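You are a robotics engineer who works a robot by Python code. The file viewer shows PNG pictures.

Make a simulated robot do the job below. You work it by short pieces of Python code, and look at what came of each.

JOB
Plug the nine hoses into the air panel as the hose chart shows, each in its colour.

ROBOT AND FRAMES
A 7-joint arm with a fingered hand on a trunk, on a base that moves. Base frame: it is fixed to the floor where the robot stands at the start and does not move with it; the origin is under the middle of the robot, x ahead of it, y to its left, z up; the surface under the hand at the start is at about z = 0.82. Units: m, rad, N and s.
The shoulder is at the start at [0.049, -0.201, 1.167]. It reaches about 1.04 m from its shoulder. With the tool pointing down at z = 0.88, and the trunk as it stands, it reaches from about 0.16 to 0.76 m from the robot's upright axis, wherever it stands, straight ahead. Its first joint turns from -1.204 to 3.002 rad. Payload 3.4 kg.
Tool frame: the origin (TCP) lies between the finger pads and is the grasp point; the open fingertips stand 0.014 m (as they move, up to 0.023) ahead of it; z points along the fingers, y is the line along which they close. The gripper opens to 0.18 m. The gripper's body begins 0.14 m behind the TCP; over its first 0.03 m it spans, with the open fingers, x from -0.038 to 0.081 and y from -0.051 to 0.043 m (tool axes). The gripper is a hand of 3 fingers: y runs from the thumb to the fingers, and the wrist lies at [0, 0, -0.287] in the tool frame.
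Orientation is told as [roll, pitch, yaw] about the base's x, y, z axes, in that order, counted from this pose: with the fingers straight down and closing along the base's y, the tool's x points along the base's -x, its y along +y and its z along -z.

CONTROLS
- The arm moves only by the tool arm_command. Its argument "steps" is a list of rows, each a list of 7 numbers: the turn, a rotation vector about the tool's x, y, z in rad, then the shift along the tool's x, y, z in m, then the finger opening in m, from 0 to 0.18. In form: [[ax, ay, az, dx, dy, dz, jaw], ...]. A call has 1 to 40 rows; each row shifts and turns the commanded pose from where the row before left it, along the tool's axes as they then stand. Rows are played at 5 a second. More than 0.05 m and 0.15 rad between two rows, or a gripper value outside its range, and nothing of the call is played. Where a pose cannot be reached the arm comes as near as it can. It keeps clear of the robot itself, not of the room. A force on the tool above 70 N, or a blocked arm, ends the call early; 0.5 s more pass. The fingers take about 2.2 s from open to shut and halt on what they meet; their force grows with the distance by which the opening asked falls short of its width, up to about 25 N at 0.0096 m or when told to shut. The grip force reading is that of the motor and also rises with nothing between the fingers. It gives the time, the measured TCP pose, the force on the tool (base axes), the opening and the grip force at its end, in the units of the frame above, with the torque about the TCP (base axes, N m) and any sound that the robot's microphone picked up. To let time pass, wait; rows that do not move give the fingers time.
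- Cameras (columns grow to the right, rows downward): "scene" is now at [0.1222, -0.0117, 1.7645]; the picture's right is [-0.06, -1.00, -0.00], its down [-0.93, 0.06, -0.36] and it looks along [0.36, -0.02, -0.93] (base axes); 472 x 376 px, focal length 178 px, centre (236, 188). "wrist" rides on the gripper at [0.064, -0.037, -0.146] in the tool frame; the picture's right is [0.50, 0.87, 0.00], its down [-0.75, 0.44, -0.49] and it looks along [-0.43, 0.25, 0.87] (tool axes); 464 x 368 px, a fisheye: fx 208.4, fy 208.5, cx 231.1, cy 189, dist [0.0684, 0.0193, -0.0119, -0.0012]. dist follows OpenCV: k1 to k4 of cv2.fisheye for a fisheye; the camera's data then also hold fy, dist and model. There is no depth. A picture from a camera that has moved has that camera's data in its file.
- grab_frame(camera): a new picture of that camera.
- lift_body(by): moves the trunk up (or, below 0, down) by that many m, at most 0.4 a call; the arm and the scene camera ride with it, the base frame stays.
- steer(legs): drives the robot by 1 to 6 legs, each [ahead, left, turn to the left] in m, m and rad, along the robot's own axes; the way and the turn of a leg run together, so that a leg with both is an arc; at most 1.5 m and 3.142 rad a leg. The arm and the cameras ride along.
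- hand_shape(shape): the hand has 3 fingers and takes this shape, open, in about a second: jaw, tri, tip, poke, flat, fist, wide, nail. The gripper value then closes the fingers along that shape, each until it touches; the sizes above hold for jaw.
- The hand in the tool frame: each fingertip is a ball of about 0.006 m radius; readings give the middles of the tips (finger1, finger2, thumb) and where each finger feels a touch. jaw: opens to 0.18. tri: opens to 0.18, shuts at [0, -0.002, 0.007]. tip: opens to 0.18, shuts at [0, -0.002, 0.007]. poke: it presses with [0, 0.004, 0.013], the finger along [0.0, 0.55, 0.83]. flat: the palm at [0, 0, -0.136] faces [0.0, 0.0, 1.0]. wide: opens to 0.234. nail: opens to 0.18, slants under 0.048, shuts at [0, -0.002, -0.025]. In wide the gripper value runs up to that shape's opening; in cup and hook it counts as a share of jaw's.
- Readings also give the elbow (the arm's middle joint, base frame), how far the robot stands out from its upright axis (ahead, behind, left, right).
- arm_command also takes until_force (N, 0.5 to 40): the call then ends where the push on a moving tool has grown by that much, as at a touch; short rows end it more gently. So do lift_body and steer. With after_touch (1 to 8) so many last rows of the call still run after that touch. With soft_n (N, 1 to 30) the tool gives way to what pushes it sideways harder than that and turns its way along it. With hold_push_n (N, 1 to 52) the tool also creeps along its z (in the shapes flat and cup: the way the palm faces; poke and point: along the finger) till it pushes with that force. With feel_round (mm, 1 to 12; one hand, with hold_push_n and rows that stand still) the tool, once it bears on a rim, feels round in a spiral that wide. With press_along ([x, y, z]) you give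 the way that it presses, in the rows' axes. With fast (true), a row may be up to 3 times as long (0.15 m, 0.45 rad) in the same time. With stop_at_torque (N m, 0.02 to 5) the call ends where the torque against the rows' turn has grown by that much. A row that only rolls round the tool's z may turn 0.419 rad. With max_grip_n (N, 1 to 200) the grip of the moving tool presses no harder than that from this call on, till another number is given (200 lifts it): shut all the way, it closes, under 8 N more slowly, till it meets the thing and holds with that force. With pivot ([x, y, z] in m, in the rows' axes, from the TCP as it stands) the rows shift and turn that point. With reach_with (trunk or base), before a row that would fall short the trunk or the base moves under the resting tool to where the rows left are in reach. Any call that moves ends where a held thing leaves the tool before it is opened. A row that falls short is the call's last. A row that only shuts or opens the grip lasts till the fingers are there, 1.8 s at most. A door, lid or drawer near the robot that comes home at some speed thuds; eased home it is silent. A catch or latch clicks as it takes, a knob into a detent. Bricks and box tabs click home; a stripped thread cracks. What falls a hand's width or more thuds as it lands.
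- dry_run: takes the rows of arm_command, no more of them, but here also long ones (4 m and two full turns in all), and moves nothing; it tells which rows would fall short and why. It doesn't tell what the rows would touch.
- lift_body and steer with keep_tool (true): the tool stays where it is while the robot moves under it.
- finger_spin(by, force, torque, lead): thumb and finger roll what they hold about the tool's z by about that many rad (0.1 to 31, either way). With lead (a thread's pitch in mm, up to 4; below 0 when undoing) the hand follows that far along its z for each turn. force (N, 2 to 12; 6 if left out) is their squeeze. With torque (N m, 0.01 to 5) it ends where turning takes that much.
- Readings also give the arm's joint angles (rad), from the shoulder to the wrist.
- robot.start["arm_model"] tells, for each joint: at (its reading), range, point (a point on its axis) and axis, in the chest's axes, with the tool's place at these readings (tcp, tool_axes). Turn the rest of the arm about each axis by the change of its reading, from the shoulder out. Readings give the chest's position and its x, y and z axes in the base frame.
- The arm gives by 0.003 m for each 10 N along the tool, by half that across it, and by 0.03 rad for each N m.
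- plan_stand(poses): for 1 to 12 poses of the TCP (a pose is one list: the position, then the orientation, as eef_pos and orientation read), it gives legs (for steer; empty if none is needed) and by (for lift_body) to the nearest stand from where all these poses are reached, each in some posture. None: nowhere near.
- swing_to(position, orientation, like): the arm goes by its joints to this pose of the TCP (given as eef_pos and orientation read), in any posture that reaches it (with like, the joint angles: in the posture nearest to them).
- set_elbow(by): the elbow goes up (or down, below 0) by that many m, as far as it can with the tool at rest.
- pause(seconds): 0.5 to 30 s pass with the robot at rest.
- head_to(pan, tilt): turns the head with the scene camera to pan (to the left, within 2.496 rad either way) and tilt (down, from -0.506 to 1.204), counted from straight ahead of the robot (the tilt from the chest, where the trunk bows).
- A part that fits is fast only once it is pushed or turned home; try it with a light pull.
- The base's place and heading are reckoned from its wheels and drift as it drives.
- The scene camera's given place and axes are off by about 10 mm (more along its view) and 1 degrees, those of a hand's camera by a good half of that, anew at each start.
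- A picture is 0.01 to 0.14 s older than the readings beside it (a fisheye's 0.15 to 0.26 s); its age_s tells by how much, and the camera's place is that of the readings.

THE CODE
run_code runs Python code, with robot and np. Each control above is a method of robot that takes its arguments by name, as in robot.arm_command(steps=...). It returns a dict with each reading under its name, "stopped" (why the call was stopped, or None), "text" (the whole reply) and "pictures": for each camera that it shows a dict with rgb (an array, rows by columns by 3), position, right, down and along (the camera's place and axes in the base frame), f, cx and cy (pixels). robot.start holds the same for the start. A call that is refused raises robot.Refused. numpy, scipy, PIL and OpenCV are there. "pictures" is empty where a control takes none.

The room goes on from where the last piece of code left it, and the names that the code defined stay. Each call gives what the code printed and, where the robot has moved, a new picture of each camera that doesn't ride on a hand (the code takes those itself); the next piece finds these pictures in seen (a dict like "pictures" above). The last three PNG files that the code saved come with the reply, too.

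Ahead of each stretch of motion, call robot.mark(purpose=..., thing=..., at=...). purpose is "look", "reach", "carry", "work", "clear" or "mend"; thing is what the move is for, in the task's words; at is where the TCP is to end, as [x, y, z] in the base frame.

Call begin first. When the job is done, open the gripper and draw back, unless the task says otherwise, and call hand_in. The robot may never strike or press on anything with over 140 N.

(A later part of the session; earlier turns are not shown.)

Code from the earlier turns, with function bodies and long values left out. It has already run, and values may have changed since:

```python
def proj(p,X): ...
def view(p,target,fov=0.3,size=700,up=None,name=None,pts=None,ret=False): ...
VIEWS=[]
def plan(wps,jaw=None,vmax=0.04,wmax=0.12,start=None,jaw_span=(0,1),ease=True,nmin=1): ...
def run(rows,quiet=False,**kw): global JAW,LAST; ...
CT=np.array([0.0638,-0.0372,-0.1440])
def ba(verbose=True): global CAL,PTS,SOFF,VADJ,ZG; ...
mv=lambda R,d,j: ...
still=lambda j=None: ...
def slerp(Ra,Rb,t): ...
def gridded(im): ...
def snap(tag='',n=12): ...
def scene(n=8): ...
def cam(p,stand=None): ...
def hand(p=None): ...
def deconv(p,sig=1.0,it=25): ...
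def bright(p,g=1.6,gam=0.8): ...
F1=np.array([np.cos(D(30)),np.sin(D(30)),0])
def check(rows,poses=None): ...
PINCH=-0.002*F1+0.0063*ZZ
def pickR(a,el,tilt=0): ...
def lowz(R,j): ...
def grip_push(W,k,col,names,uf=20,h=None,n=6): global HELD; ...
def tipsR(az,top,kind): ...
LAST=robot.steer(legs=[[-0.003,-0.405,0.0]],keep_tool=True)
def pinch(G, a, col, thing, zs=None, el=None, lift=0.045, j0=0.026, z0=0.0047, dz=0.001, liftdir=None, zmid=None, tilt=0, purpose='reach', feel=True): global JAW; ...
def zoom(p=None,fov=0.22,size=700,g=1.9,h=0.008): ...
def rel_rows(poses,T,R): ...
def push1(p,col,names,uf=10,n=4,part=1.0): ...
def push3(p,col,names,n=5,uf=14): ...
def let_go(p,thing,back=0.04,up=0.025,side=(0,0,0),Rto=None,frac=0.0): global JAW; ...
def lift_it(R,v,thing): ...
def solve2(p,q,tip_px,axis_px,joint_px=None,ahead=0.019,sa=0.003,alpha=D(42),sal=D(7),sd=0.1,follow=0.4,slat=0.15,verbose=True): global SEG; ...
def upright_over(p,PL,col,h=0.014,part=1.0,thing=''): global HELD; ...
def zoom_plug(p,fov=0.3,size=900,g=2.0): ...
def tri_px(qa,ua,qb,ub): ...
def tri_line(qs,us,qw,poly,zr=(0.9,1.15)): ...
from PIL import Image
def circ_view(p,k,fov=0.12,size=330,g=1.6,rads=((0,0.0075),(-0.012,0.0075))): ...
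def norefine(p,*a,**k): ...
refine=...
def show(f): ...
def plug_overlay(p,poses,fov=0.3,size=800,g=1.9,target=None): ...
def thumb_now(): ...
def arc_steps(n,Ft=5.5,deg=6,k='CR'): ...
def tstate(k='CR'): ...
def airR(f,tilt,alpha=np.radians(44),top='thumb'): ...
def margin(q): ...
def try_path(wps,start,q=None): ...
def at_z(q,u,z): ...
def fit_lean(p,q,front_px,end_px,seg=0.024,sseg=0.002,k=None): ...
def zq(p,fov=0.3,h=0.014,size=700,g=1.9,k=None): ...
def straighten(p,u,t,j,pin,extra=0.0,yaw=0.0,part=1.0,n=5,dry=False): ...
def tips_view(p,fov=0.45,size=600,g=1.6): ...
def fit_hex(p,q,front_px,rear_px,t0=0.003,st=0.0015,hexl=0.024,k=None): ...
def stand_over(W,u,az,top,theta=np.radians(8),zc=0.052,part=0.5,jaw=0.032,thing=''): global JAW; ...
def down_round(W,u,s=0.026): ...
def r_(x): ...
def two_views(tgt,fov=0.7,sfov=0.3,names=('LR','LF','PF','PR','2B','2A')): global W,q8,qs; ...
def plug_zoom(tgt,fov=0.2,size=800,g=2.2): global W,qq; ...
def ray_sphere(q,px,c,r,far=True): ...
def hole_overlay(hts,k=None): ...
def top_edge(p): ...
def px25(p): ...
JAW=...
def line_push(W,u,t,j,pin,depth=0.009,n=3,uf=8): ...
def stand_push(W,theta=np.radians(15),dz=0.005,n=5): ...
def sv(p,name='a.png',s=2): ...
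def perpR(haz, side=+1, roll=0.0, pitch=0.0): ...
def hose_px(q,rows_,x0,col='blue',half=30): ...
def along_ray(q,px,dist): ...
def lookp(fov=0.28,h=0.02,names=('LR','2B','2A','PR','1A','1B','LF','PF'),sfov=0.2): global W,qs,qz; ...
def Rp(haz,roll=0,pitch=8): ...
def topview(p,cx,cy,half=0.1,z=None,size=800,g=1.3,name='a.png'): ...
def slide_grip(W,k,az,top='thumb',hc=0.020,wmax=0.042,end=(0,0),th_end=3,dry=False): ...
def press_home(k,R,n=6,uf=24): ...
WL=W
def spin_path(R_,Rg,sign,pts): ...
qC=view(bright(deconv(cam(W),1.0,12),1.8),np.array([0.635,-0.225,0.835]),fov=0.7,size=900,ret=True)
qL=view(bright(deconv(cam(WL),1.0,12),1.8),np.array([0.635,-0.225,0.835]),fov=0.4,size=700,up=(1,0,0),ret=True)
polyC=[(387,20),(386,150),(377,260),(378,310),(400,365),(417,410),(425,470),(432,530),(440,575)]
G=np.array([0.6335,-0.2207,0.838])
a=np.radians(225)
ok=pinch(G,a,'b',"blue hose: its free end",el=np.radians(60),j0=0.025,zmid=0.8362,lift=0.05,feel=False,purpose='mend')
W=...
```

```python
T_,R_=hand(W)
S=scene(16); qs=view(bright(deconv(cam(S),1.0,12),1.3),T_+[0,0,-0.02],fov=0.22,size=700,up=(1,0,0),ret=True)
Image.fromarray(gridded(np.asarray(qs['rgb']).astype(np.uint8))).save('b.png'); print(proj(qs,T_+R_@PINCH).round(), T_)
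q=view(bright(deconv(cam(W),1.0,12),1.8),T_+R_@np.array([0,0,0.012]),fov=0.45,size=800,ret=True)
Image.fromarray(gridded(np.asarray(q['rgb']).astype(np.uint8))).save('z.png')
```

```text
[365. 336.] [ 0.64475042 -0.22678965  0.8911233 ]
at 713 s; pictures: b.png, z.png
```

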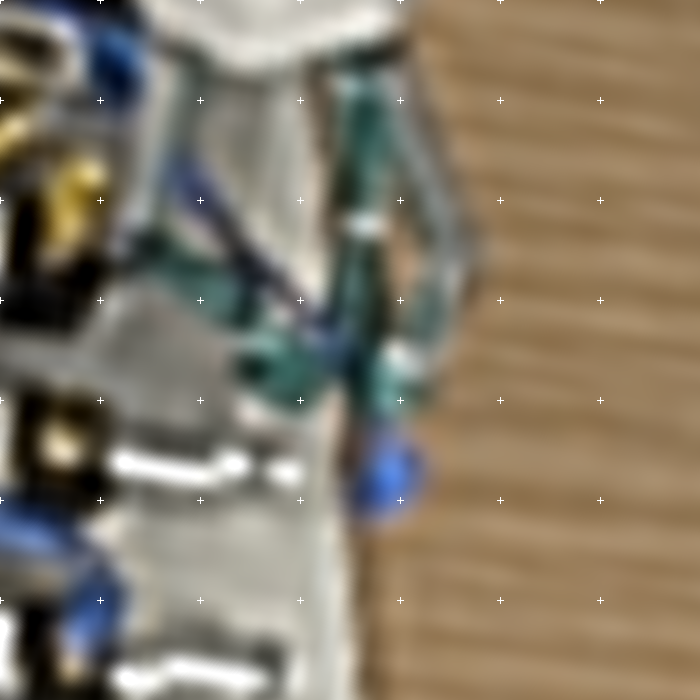

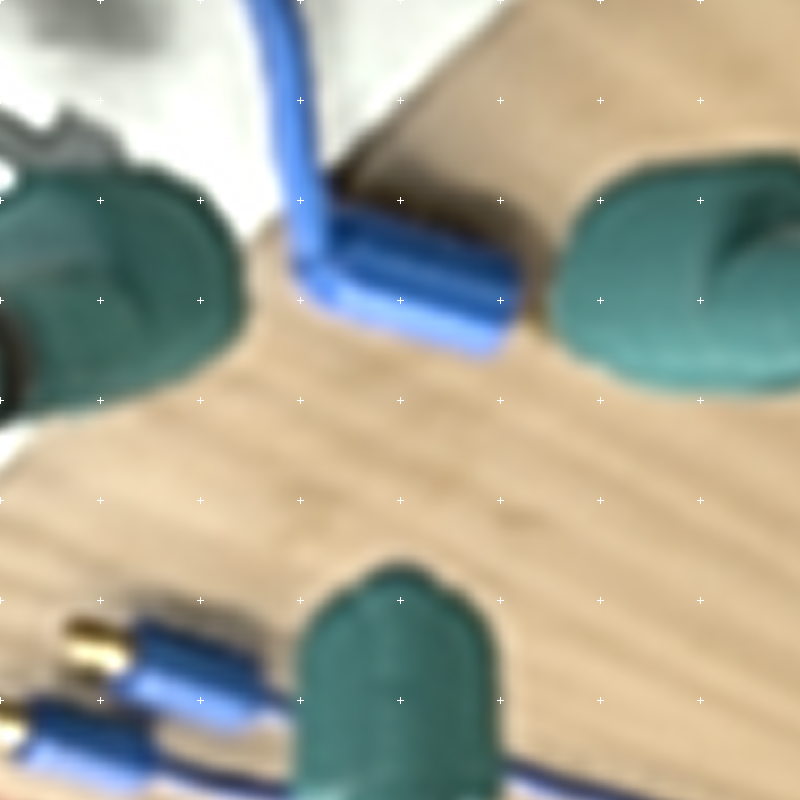

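```python
W=snap('held',16); T_,R_=hand(W)
q=view(bright(deconv(cam(W),1.0,12),1.8),T_+R_@np.array([0,0,0.012]),fov=0.45,size=800,ret=True)
Image.fromarray(gridded(np.asarray(q['rgb']).astype(np.uint8))).save('z.png'); print(T_,proj(qs,T_+R_@PINCH).round(),LAST['gripper_width'],LAST['grasp_force'])
```

```text
[ 0.63323846 -0.21970341  0.89244142] [346. 365.] 0.0106 10.9
at 713 s; pictures: z.png
```

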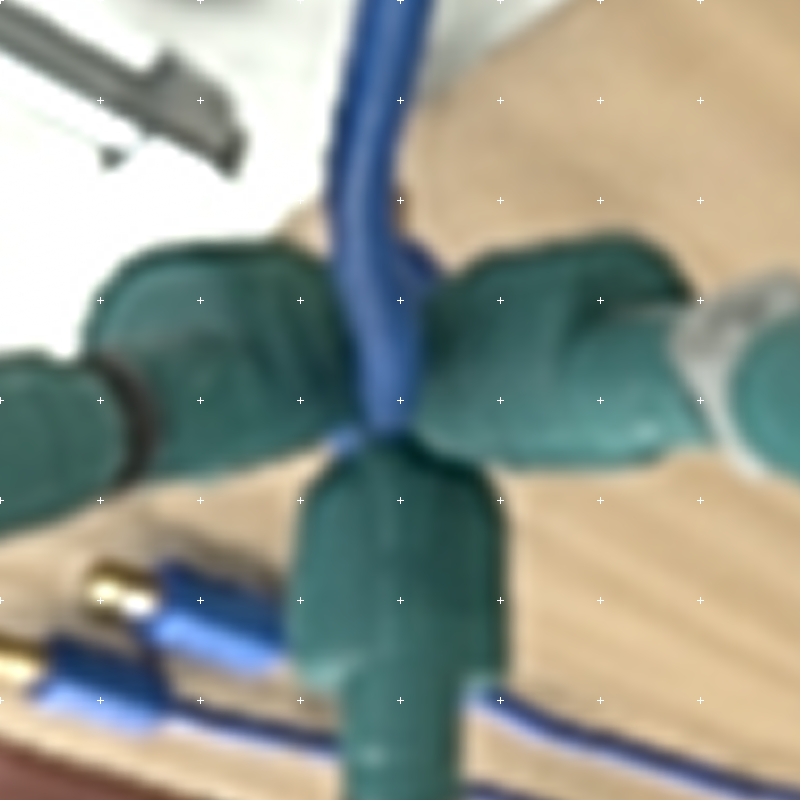

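```python
show(snap)
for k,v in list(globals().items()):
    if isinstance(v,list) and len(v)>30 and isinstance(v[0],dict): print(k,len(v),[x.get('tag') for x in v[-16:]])
```

```text
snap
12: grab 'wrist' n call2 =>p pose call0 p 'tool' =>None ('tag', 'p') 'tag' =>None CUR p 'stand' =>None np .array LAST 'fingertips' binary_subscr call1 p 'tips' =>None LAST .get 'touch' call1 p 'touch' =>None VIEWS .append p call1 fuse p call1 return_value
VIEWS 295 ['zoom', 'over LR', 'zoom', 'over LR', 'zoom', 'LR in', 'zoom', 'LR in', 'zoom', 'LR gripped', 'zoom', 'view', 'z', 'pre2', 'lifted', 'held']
at 713 s; pictures: none, as the robot has not moved
```

```python
Wc=[v for v in VIEWS if v.get('tag')=='LR in'][-1]
S=scene(8)
sv(bright(cam(Wc),1.2),'a.png')
qs=view(bright(cam(S),1.1),np.array([0.8,0.0,1.0]),fov=0.8,size=900,up=(1,0,0),ret=True)
Image.fromarray(gridded(np.asarray(qs['rgb']).astype(np.uint8))).save('b.png')
```

```text
at 713 s; pictures: a.png, b.png
```

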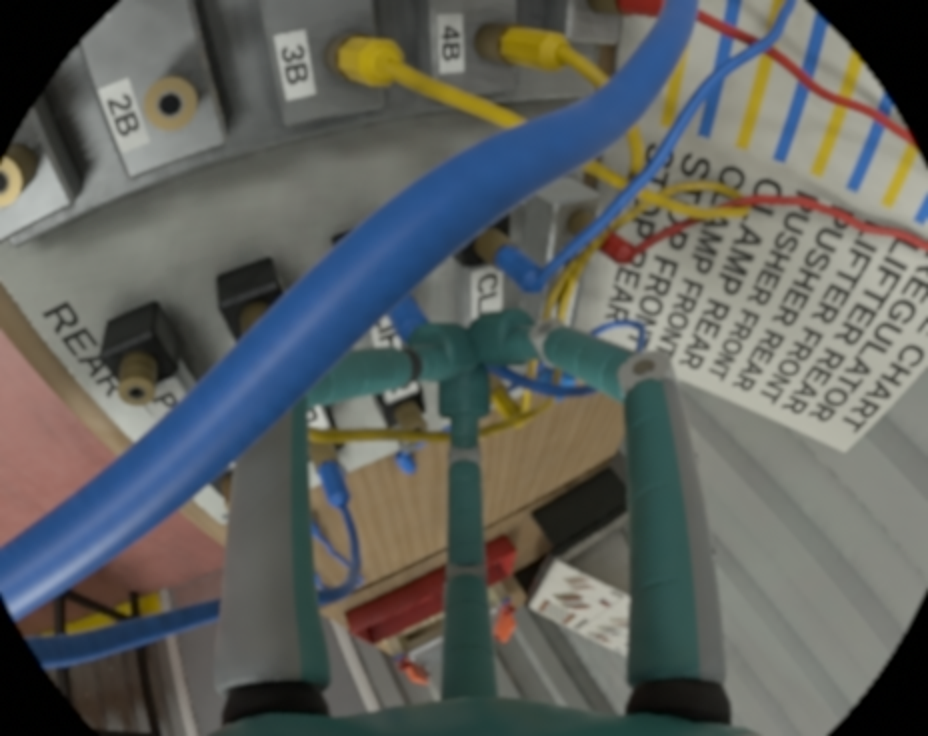

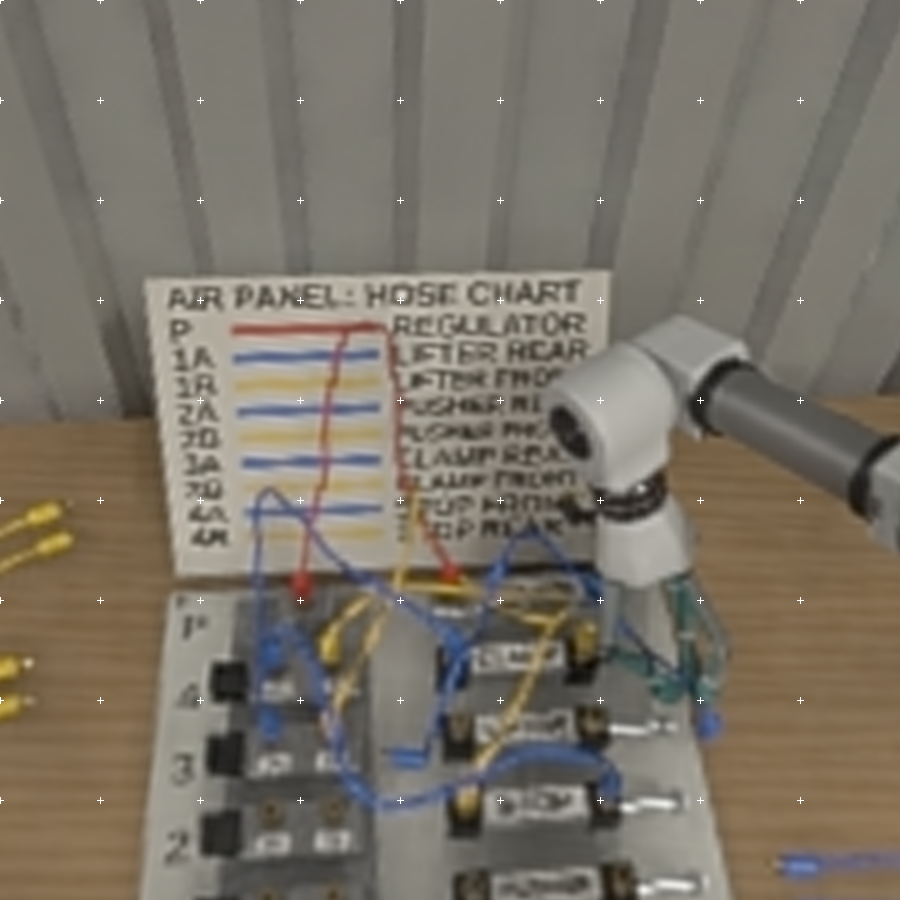

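```python
print('top right',tri_px(qs,np.array([612,270.]),cam(Wc),np.array([846/2,452/2])))
print('bottom left',at_z(qs,np.array([177,576.]),0.825).round(3),'bottom right',at_z(qs,np.array([595,562.]),0.825).round(3))
T_,R_=hand(W)
X1,e=tri_px(qs if False else view(bright(deconv(cam(S),1.0,12),1.3),T_+[0,0,-0.02],fov=0.22,size=700,up=(1,0,0),ret=True),np.array([392,474.]),q,np.array([398,330.])); print(X1,e,(R_.T@(X1+[0,0,0.0115]-T_)*1000).round(1))
JT=PINCH+0.039*(F1*np.sin(np.radians(42))+np.array([0,0,np.cos(np.radians(42))])); print((JT*1000).round(1),(T_+R_@JT).round(4))
for roll in (20,-20):
  for el in (66,72):
    Re=pickR(np.radians(160),np.radians(el),np.radians(roll)); pe=PTS['LR']+[0,0,0.04+0.014]-Re@JT
    wps=[(T_+[0,0,0.07],slerp(R_,Re,0.1)),(np.array([0.635,-0.17,1.035]),slerp(R_,Re,0.4)),(np.array([0.63,-0.07,1.04]),slerp(R_,Re,0.75)),(pe+[0,0.005,0.045],slerp(R_,Re,0.95)),(pe,Re)]
    qq,e,m=try_path(wps,(T_,R_)); print(roll,el,pe.round(3),'wrist',(pe-Re[:,2]*0.287).round(3),'cam',(pe+Re@CT).round(3),qq.round(2),round(e,4),round(m,2))
```

```text
top right (array([ 0.9474919 , -0.14700523,  1.08655687]), np.float64(0.007005391481259787))
bottom left [0.764 0.26  0.825] bottom right [ 0.796 -0.161  0.825]
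[ 0.60487397 -0.24476008  0.84693666] 0.006506069723637921 [-14.8   5.7  48.3]
[-20.9  12.   35.3] [ 0.6061 -0.247   0.874 ]
20 66 [ 0.635 -0.025  0.957] wrist [0.775 0.02  1.204] cam [ 0.765 -0.035  1.053] [ 1.94  0.24 -2.07  1.   -0.93  1.87  0.03] 0.0 0.0
20 72 [ 0.633 -0.023  0.961] wrist [0.748 0.035 1.217] cam [ 0.754 -0.025  1.068] [ 1.99  0.25 -2.05  1.11 -0.99  1.82  0.09] 0.0 0.03
-20 66 [ 0.629 -0.039  0.957] wrist [ 0.708 -0.163  1.204] cam [ 0.736 -0.115  1.053] [ 1.81  0.76 -1.78  1.44 -0.91  1.44 -0.17] 0.0 0.06
-20 72 [ 0.627 -0.04   0.961] wrist [ 0.678 -0.158  1.217] cam [ 0.721 -0.115  1.068] [ 1.84  0.81 -1.76  1.55 -1.    1.38 -0.09] 0.0 0.08
at 713 s; pictures: none, as the robot has not moved
```

```python
JT=np.array([-0.0175,0.0095,0.042]); PORT='LR'
Re=pickR(np.radians(162),np.radians(57),np.radians(-17)); pe=PTS['LR']+[0,0,0.04+0.017]-Re@JT
wps=[(T_+[0,0,0.07],slerp(R_,Re,0.1)),(np.array([0.635,-0.175,1.04]),slerp(R_,Re,0.4)),(np.array([0.63,-0.07,1.045]),slerp(R_,Re,0.75)),(pe+[0,0.006,0.045],slerp(R_,Re,0.95)),(pe,Re)]
rows,poses=plan(wps,start=(T_,R_),vmax=0.022,wmax=0.1)
print(len(rows),pe.round(3))
if check(rows,poses):
    robot.mark(purpose='carry',thing='blue hose to LIFTER REAR',at=[float(v) for v in pe])
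    run(rows+[still()]*3,quiet=True); print(LAST['stopped'],LAST['gripper_width'],LAST['grasp_force'],LAST['fingertips'],LAST.get('heard'))
    lookp(fov=0.4,sfov=0.25)
    sv(bright(cam(W),1.2),'a.png')
```

```text
19 [ 0.633 -0.039  0.962]
19 every row is in reach | model: end [ 1.8   0.64 -1.82  1.23 -0.8   1.62 -0.28] err 0.0000
None 0.0106 11.2 [[0.0073, 0.0046, 0.0059], [-0.0046, 0.0039, 0.0062], [-0.0002, -0.0103, 0.0057]] None
ports ['PR', 'LF'] adj [ 0.  -0.5  0.4 -0.9 -0.3 -1.6] rms px 0.54
hole px [482. 307.] per mm [[0.2, -5.7], [-6.7, -2.8], [-3.9, 4.5]] dist 0.2553
scene hole px [296. 320.]
at 717 s; pictures: scene, z.png, b.png, a.png
```

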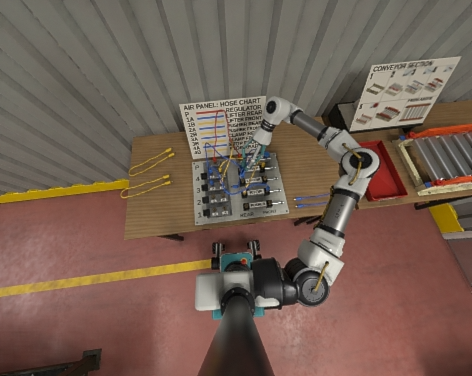

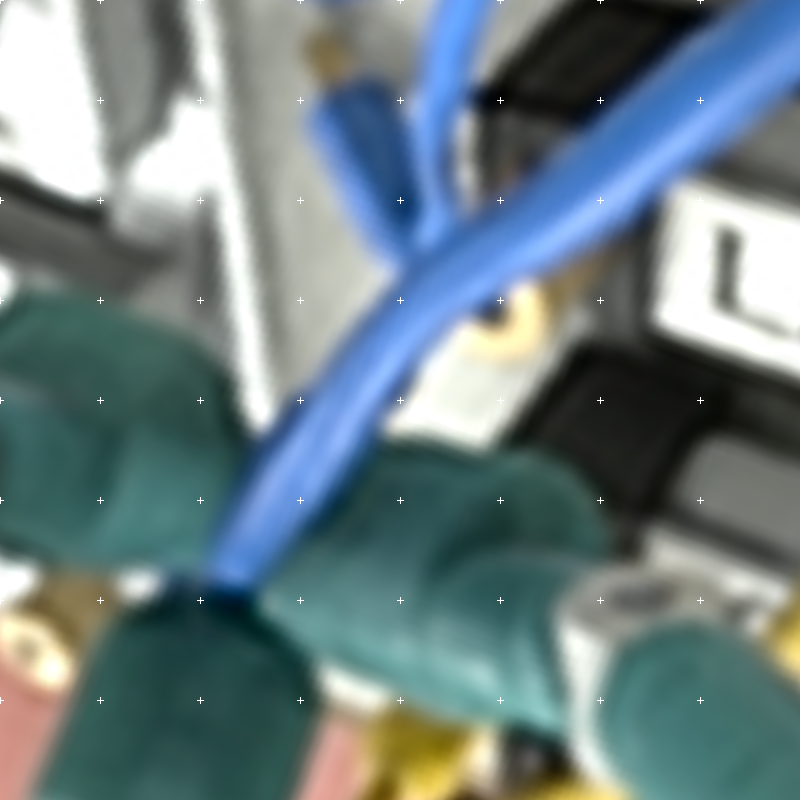

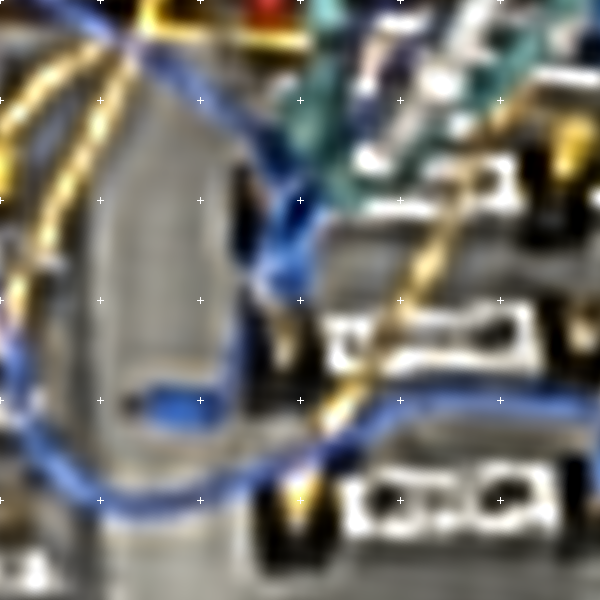

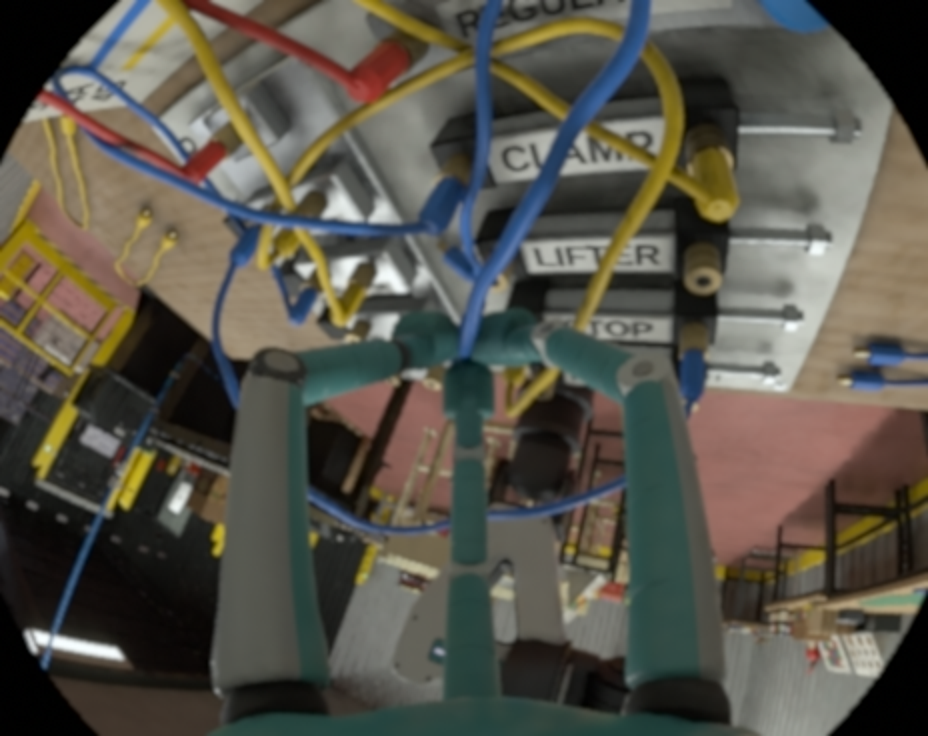

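```python
T_,R_=hand(W)
jw=PTS['LR']+[0.007,0.003,0.056]; JT=R_.T@(jw-T_); print((JT*1000).round(1))
Re=pickR(np.radians(152),np.radians(56),np.radians(-29)); pe=PTS['LR']+[0.0005,0.001,0.04+0.011]-Re@JT
rows,poses=plan([(pe,Re)],start=(T_,R_),vmax=0.005,wmax=0.07)
if check(rows,poses):
    run(rows+[still()]*3,quiet=True); print(LAST['stopped'],LAST['gripper_width'],LAST['grasp_force'],LAST['fingertips'],LAST.get('heard'))
    lookp(fov=0.3,h=0.012,sfov=0.2,names=('LF',))
```

```text
[-15.9   3.2  43.5]
6 every row is in reach | model: end [ 1.73  0.88 -1.73  1.46 -0.76  1.4  -0.26] err 0.0000
None 0.0106 11.0 [[0.0068, 0.0025, 0.0054], [-0.0046, 0.0039, 0.0062], [-0.0002, -0.0103, 0.0057]] None
ports ['LF'] adj [ 0.2  0.  -0.2  0.  -0.2 -0. ] rms px 0.02
hole px [493. 347.] per mm [[0.2, -8.9], [-7.8, -4.4], [-7.5, 4.3]] dist 0.2449
scene hole px [297. 315.]
at 719 s; pictures: scene, z.png, b.png
```

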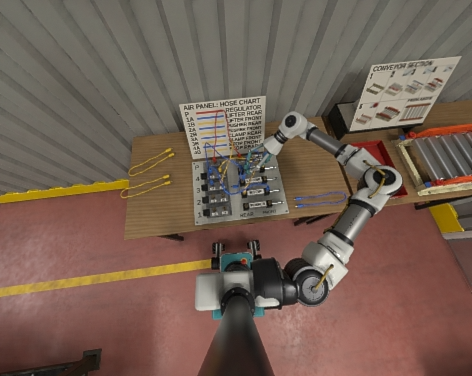

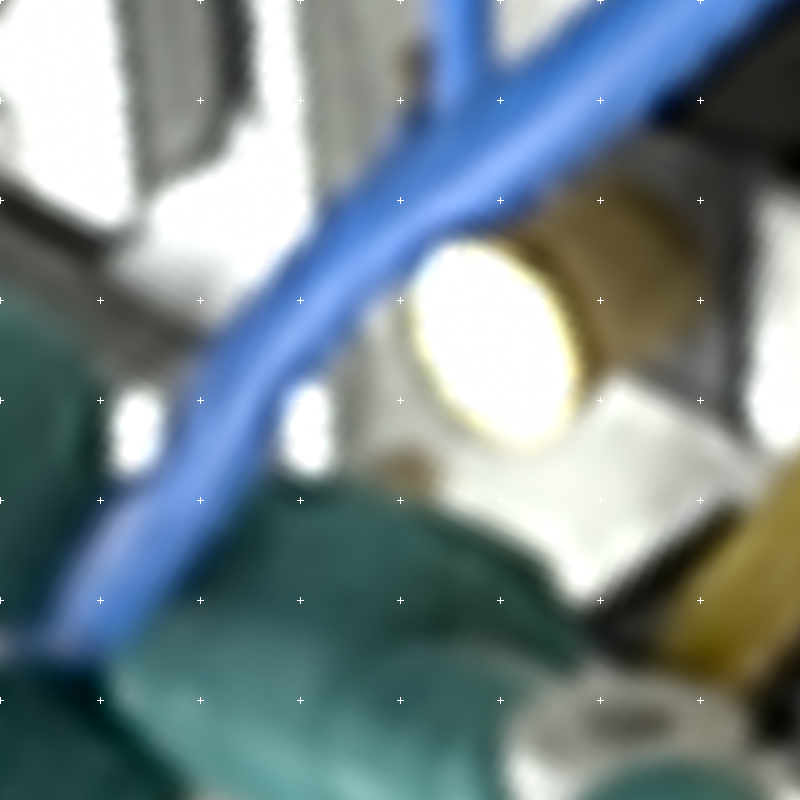

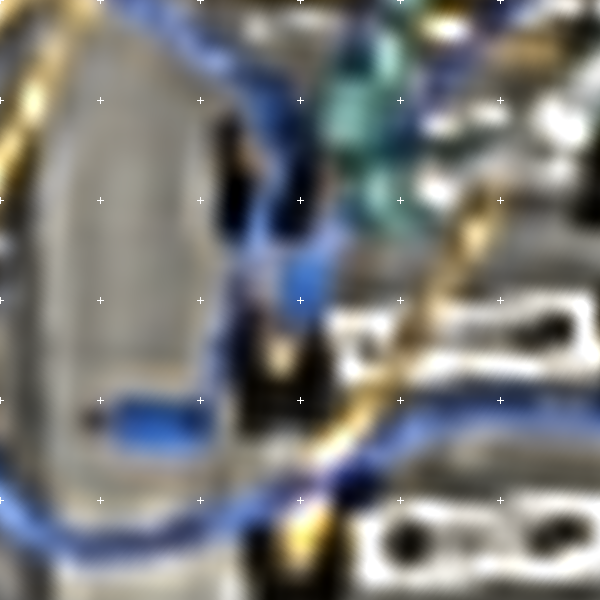

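```python
T_,R_=hand(W)
d=np.array([0.0098,-0.001,-0.0085])
robot.mark(purpose='work',thing='blue plug into LIFTER REAR',at=[float(v) for v in T_+d+[-0.004,0.004,-0.016]])
run([mv(R_,d*w,JAW) for w in (0.2,0.35,0.3,0.15)]+[still()]*3,quiet=True); print(LAST['stopped'],LAST['gripper_width'],LAST['grasp_force'])
W=snap('look',24); refine(W,['LF'])
q5=zoom(W,fov=0.2,size=800,h=0.005,g=1.0)
S=scene(16); qs=view(bright(deconv(cam(S),1.0,12),1.3),PTS['LR']+[0,0,0.012],fov=0.2,size=600,up=(1,0,0),ret=True)
Image.fromarray(gridded(np.asarray(qs['rgb']).astype(np.uint8))).save('b.png')
```

```text
None 0.0106 11.2
ports ['LF'] adj [-0.4 -0.2  0.4 -0.1  0.5  0.2] rms px 0.04
hole px [437. 343.] per mm x,y,z [[-5.7, -11.6], [-13.3, -1.3], [-7.3, 11.3]]
at 721 s; pictures: scene, z.png, b.png
```

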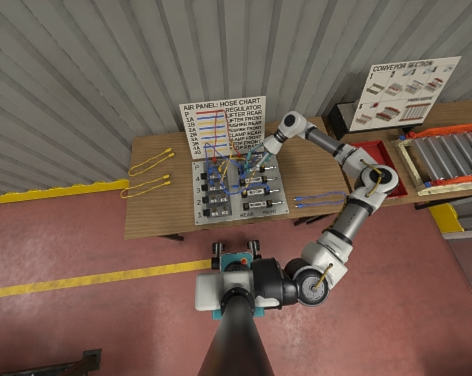

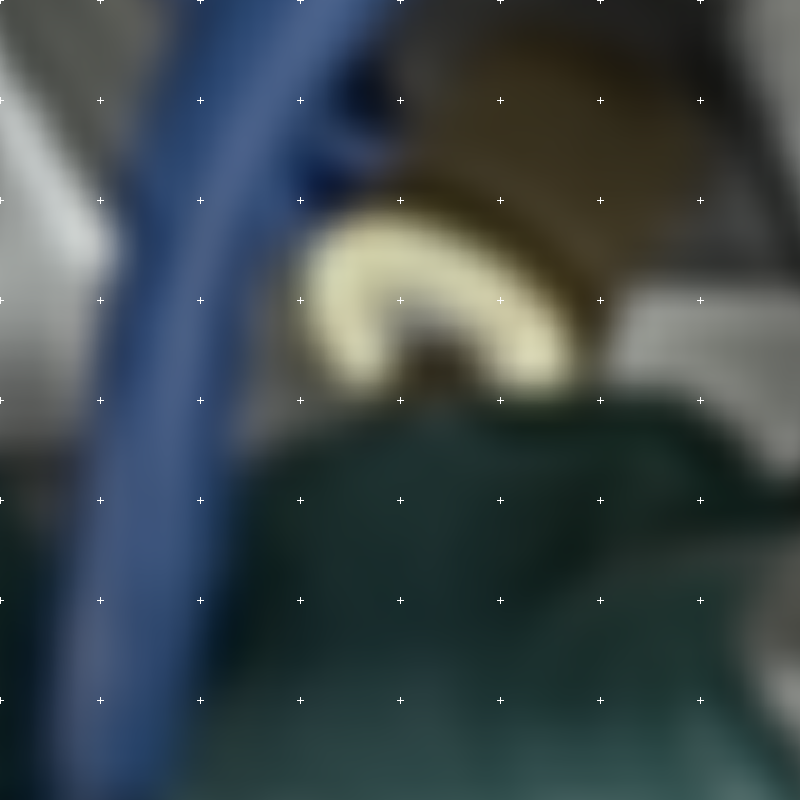

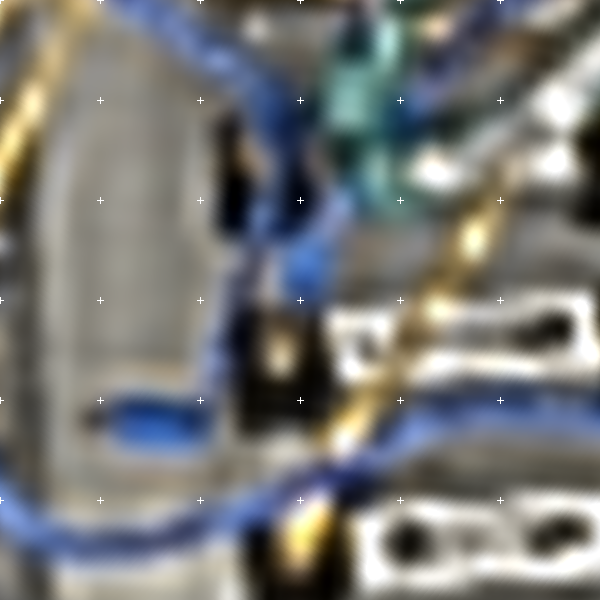

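```python
T_,R_=hand(W)
run([mv(R_,[-0.0012,0.002,-0.0018],JAW),mv(R_,[-0.0017,0.002,-0.002],JAW),mv(R_,[-0.0011,0.0012,-0.0017],JAW),still(),mv(R_,[0,0,-0.0015],JAW),mv(R_,[0,0,-0.0015],JAW)]+[still()]*2,quiet=True); print(LAST['stopped'],LAST['gripper_width'],LAST['grasp_force'])
def look2(fov=0.2,g=1.0,h=0.005,names=('LF',)):
    global W,q5,qs
    W=snap('look',24); refine(W,list(names))
    q5=zoom(W,fov=fov,size=800,h=h,g=g)
    S=scene(24); qs=view(bright(deconv(cam(S),1.0,12),1.3),PTS[PORT]+[0,0,0.012],fov=0.2,size=600,up=(1,0,0),ret=True)
    Image.fromarray(gridded(np.asarray(qs['rgb']).astype(np.uint8))).save('b.png')
look2()
```

```text
None 0.0106 11.3
ports ['LF'] adj [-0.3 -0.1  0.3 -0.   0.4  0.1] rms px 0.03
hole px [439. 340.] per mm x,y,z [[-5.9, -12.0], [-13.9, -1.4], [-7.6, 11.9]]
at 723 s; pictures: scene, z.png, b.png
```

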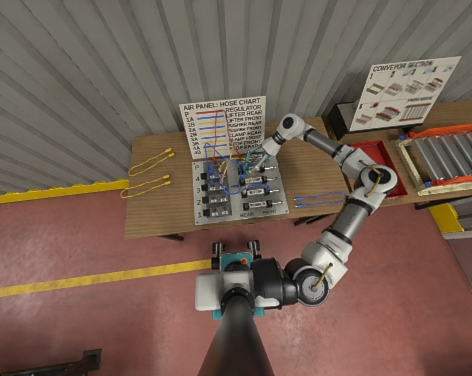

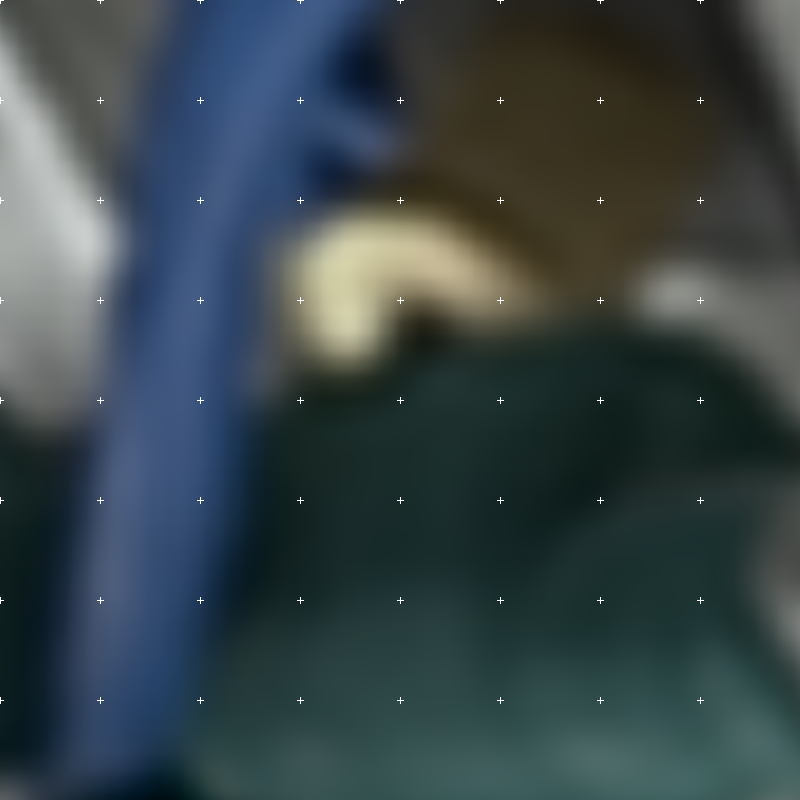

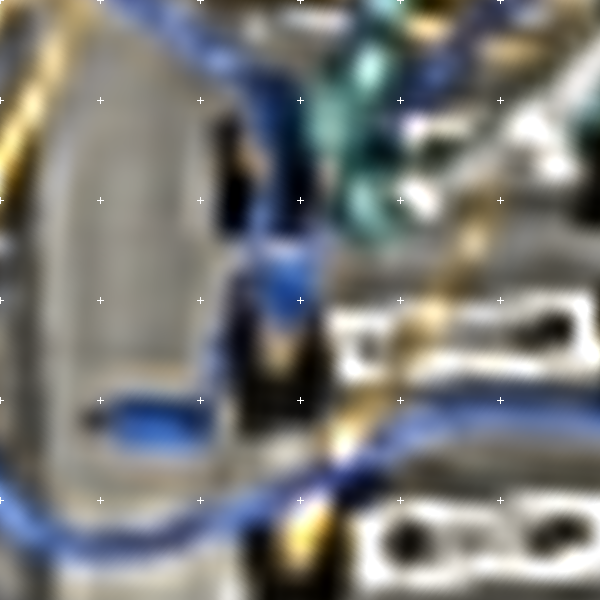

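```python
qs_prev=qs; T_,R_=hand(W)
run([mv(R_,[-0.0003,0,-0.0025],JAW),mv(R_,[-0.0003,0,-0.003],JAW),mv(R_,[0,0,-0.0025],JAW)]+[still()]*3,quiet=True); print(LAST['stopped'],LAST['gripper_width'],LAST['grasp_force'],LAST.get('mean force'))
look2(fov=0.35,g=1.3,h=0.02)
Image.fromarray(np.hstack([gridded(np.asarray(x['rgb']).astype(np.uint8)) for x in (qs_prev,qs)])).save('b.png')
```

```text
None 0.0108 11.2 [0.03, -0.19, 0.6]
ports ['LF'] adj [-0.3  0.1  0.4  0.1  0.4 -0. ] rms px 0.03
hole px [493. 253.] per mm x,y,z [[-3.6, -6.8], [-8.0, -0.9], [-4.5, 7.1]]
at 724 s; pictures: scene, z.png, b.png
```

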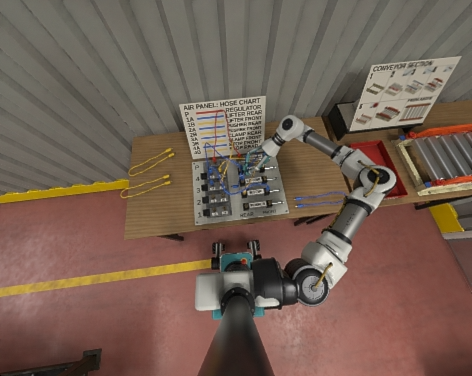

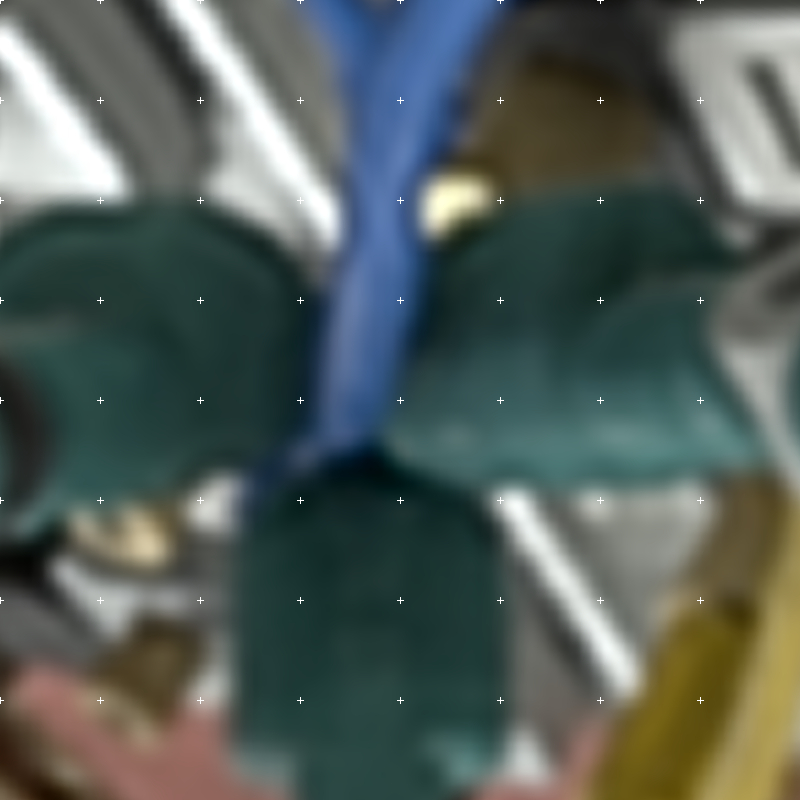

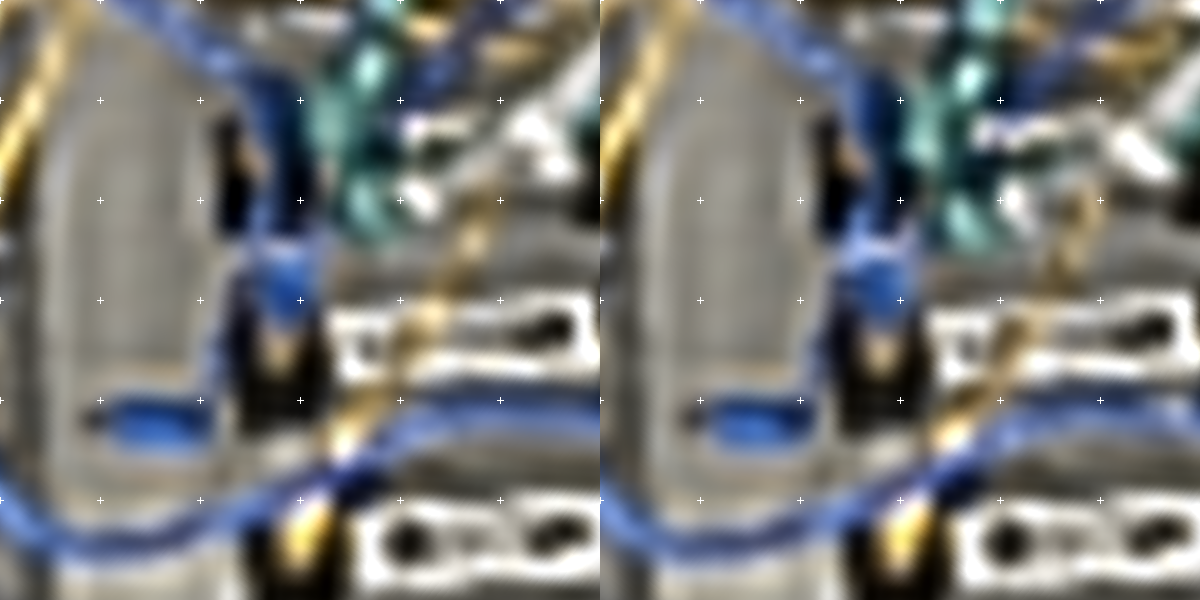

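```python
T_,R_=hand(W)
run([mv(R_,[0.0006,0,0.004],JAW),mv(R_,[0,0,0.005],JAW),mv(R_,[-0.001,0.0003,0.003],JAW),mv(R_,[-0.0015,0.0003,0],JAW)]+[still()]*3,quiet=True); print(LAST['stopped'],LAST['gripper_width'],LAST['grasp_force'],LAST.get('mean force'))
look2(fov=0.16,g=1.2,h=0.003)
for k in ('LR','SR','CR','PR','LF'): print(k,proj(qs,PTS[k]).round(),proj(qs,PTS[k]+[0,0,0.0145]).round())
```

```text
None 0.0106 11.2 [0.09, -0.56, 0.02]
ports ['LF'] adj [-0.5 -0.9  0.4 -0.4  0.6  0.5] rms px 0.06
hole px [429. 356.] per mm x,y,z [[-7.2, -15.1], [-17.4, -1.7], [-9.5, 14.7]]
LR [297. 315.] [301. 297.]
SR [312. 521.] [316. 505.]
CR [282. 120.] [285. 100.]
PR [327. 739.] [331. 726.]
LF [673. 302.] [682. 284.]
at 726 s; pictures: scene, z.png, b.png
```

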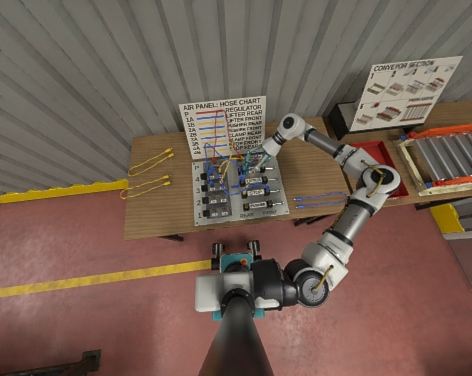

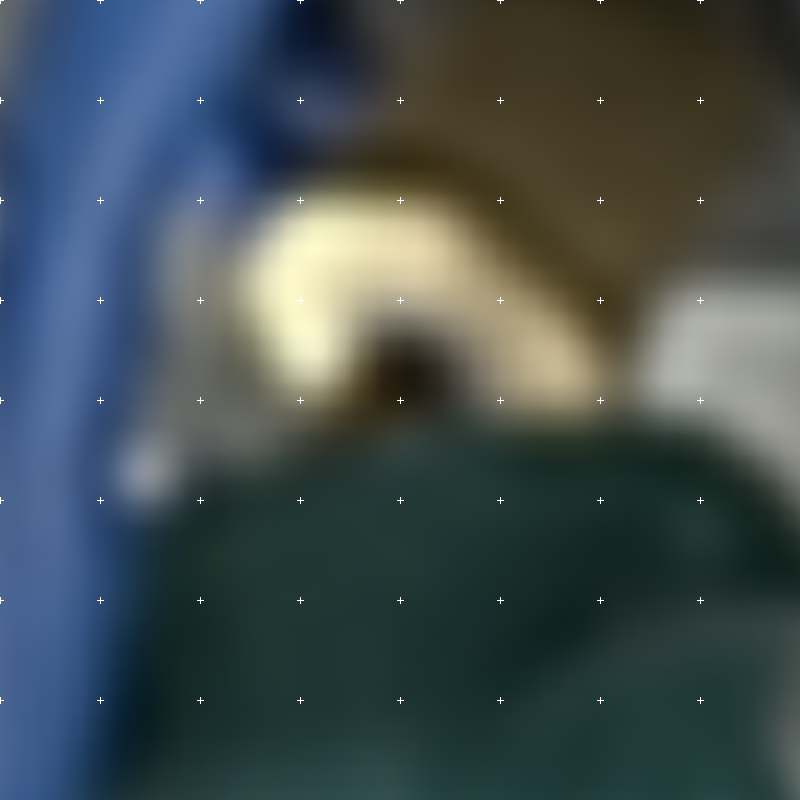

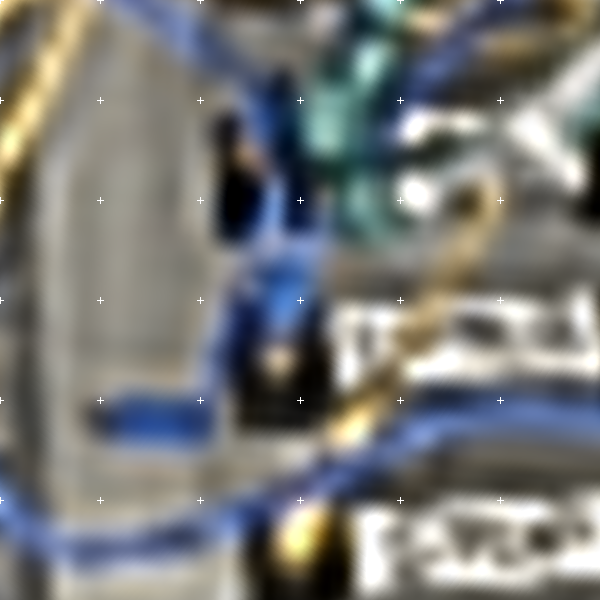

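```python
qs_prev=qs; q5_prev=q5; T_,R_=hand(W)
run([mv(R_,[-0.0013,-0.0005,0],JAW),still(),mv(R_,[0,0,-0.002],JAW),mv(R_,[0,0,-0.0025],JAW),mv(R_,[0,0,-0.0025],JAW)]+[still()]*3,quiet=True); print(LAST['stopped'],LAST['gripper_width'],LAST['grasp_force'],LAST.get('mean force'))
look2(fov=0.3,g=1.4,h=0.012)
Image.fromarray(np.hstack([gridded(np.asarray(x['rgb']).astype(np.uint8)) for x in (qs_prev,qs)])).save('b.png')
```

```text
None 0.0106 11.8 [-0.26, 0.0, 0.17]
ports ['LF'] adj [-0.1 -0.3  0.  -0.2  0.1  0.2] rms px 0.02
hole px [464. 301.] per mm x,y,z [[-4.1, -8.0], [-9.3, -0.9], [-5.2, 8.0]]
at 727 s; pictures: scene, z.png, b.png
```

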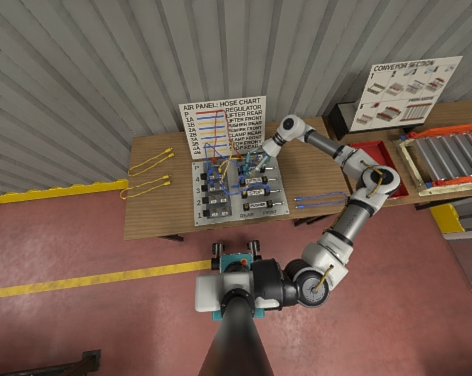

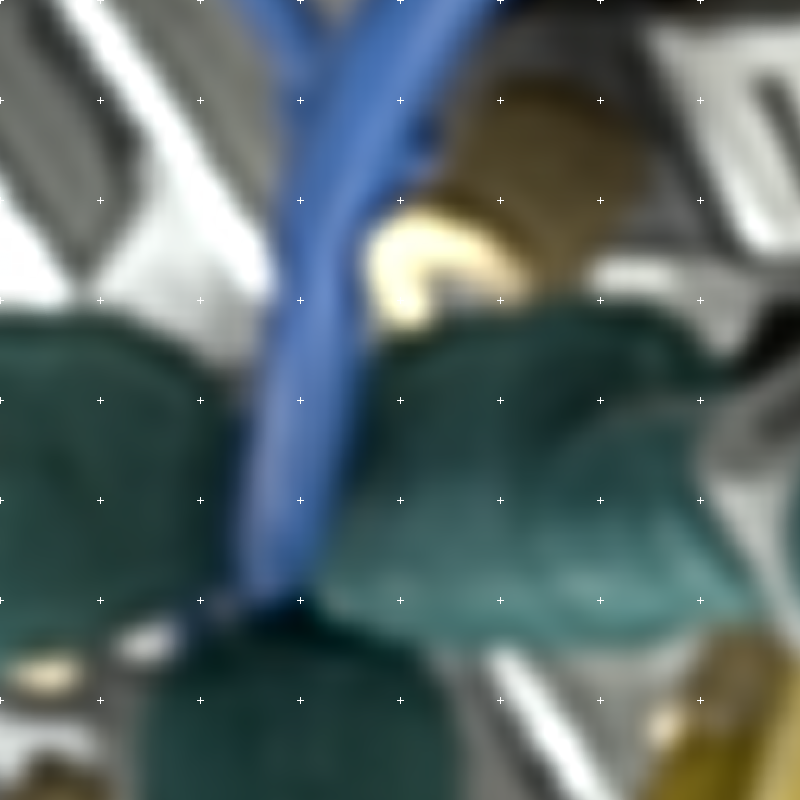

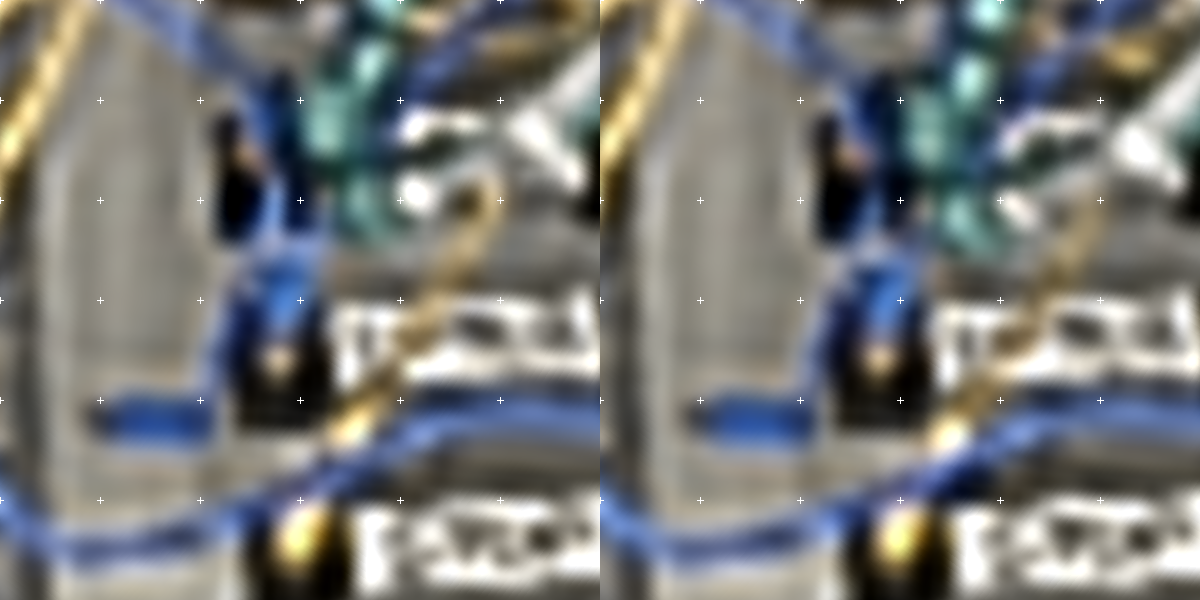

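```python
T_,R_=hand(W)
jw=PTS['LR']+[0.0,0.0,0.036]; JT=R_.T@(jw-T_); print((JT*1000).round(1),np.linalg.norm(JT-PINCH))
Re=pickR(np.radians(150),np.radians(43),np.radians(-27)); pe=jw-Re@JT
poses=[(jw-slerp(R_,Re,f)@JT,slerp(R_,Re,f)) for f in (0.15,0.4,0.65,0.88,1)]
rows=rel_rows(poses,T_,R_); print(((pe+Re@PINCH-jw)*1000).round(1),(pe+Re@CT).round(3))
if check(rows,poses):
    run(rows+[still()]*3,quiet=True); print(LAST['stopped'],LAST['gripper_width'],LAST['grasp_force'],LAST.get('mean force'))
    look2(fov=0.3,g=1.4,h=0.012)
```

```text
[-16.5   7.3  38.2] 0.03764864156097452
[ 29.5 -22.8   5.5] [ 0.754 -0.141  0.968]
5 every row is in reach | model: end [ 1.66  0.75 -1.79  1.23 -0.61  1.56 -0.37] err 0.0000
None 0.0106 11.2 [0.01, 0.18, 0.93]
ports ['LF'] adj [-0.  -0.1  0.  -0.   0.   0. ] rms px 0.0
hole px [463. 284.] per mm x,y,z [[-4.5, -6.6], [-9.5, -1.9], [-5.1, 9.5]]
at 729 s; pictures: scene, z.png, b.png
```

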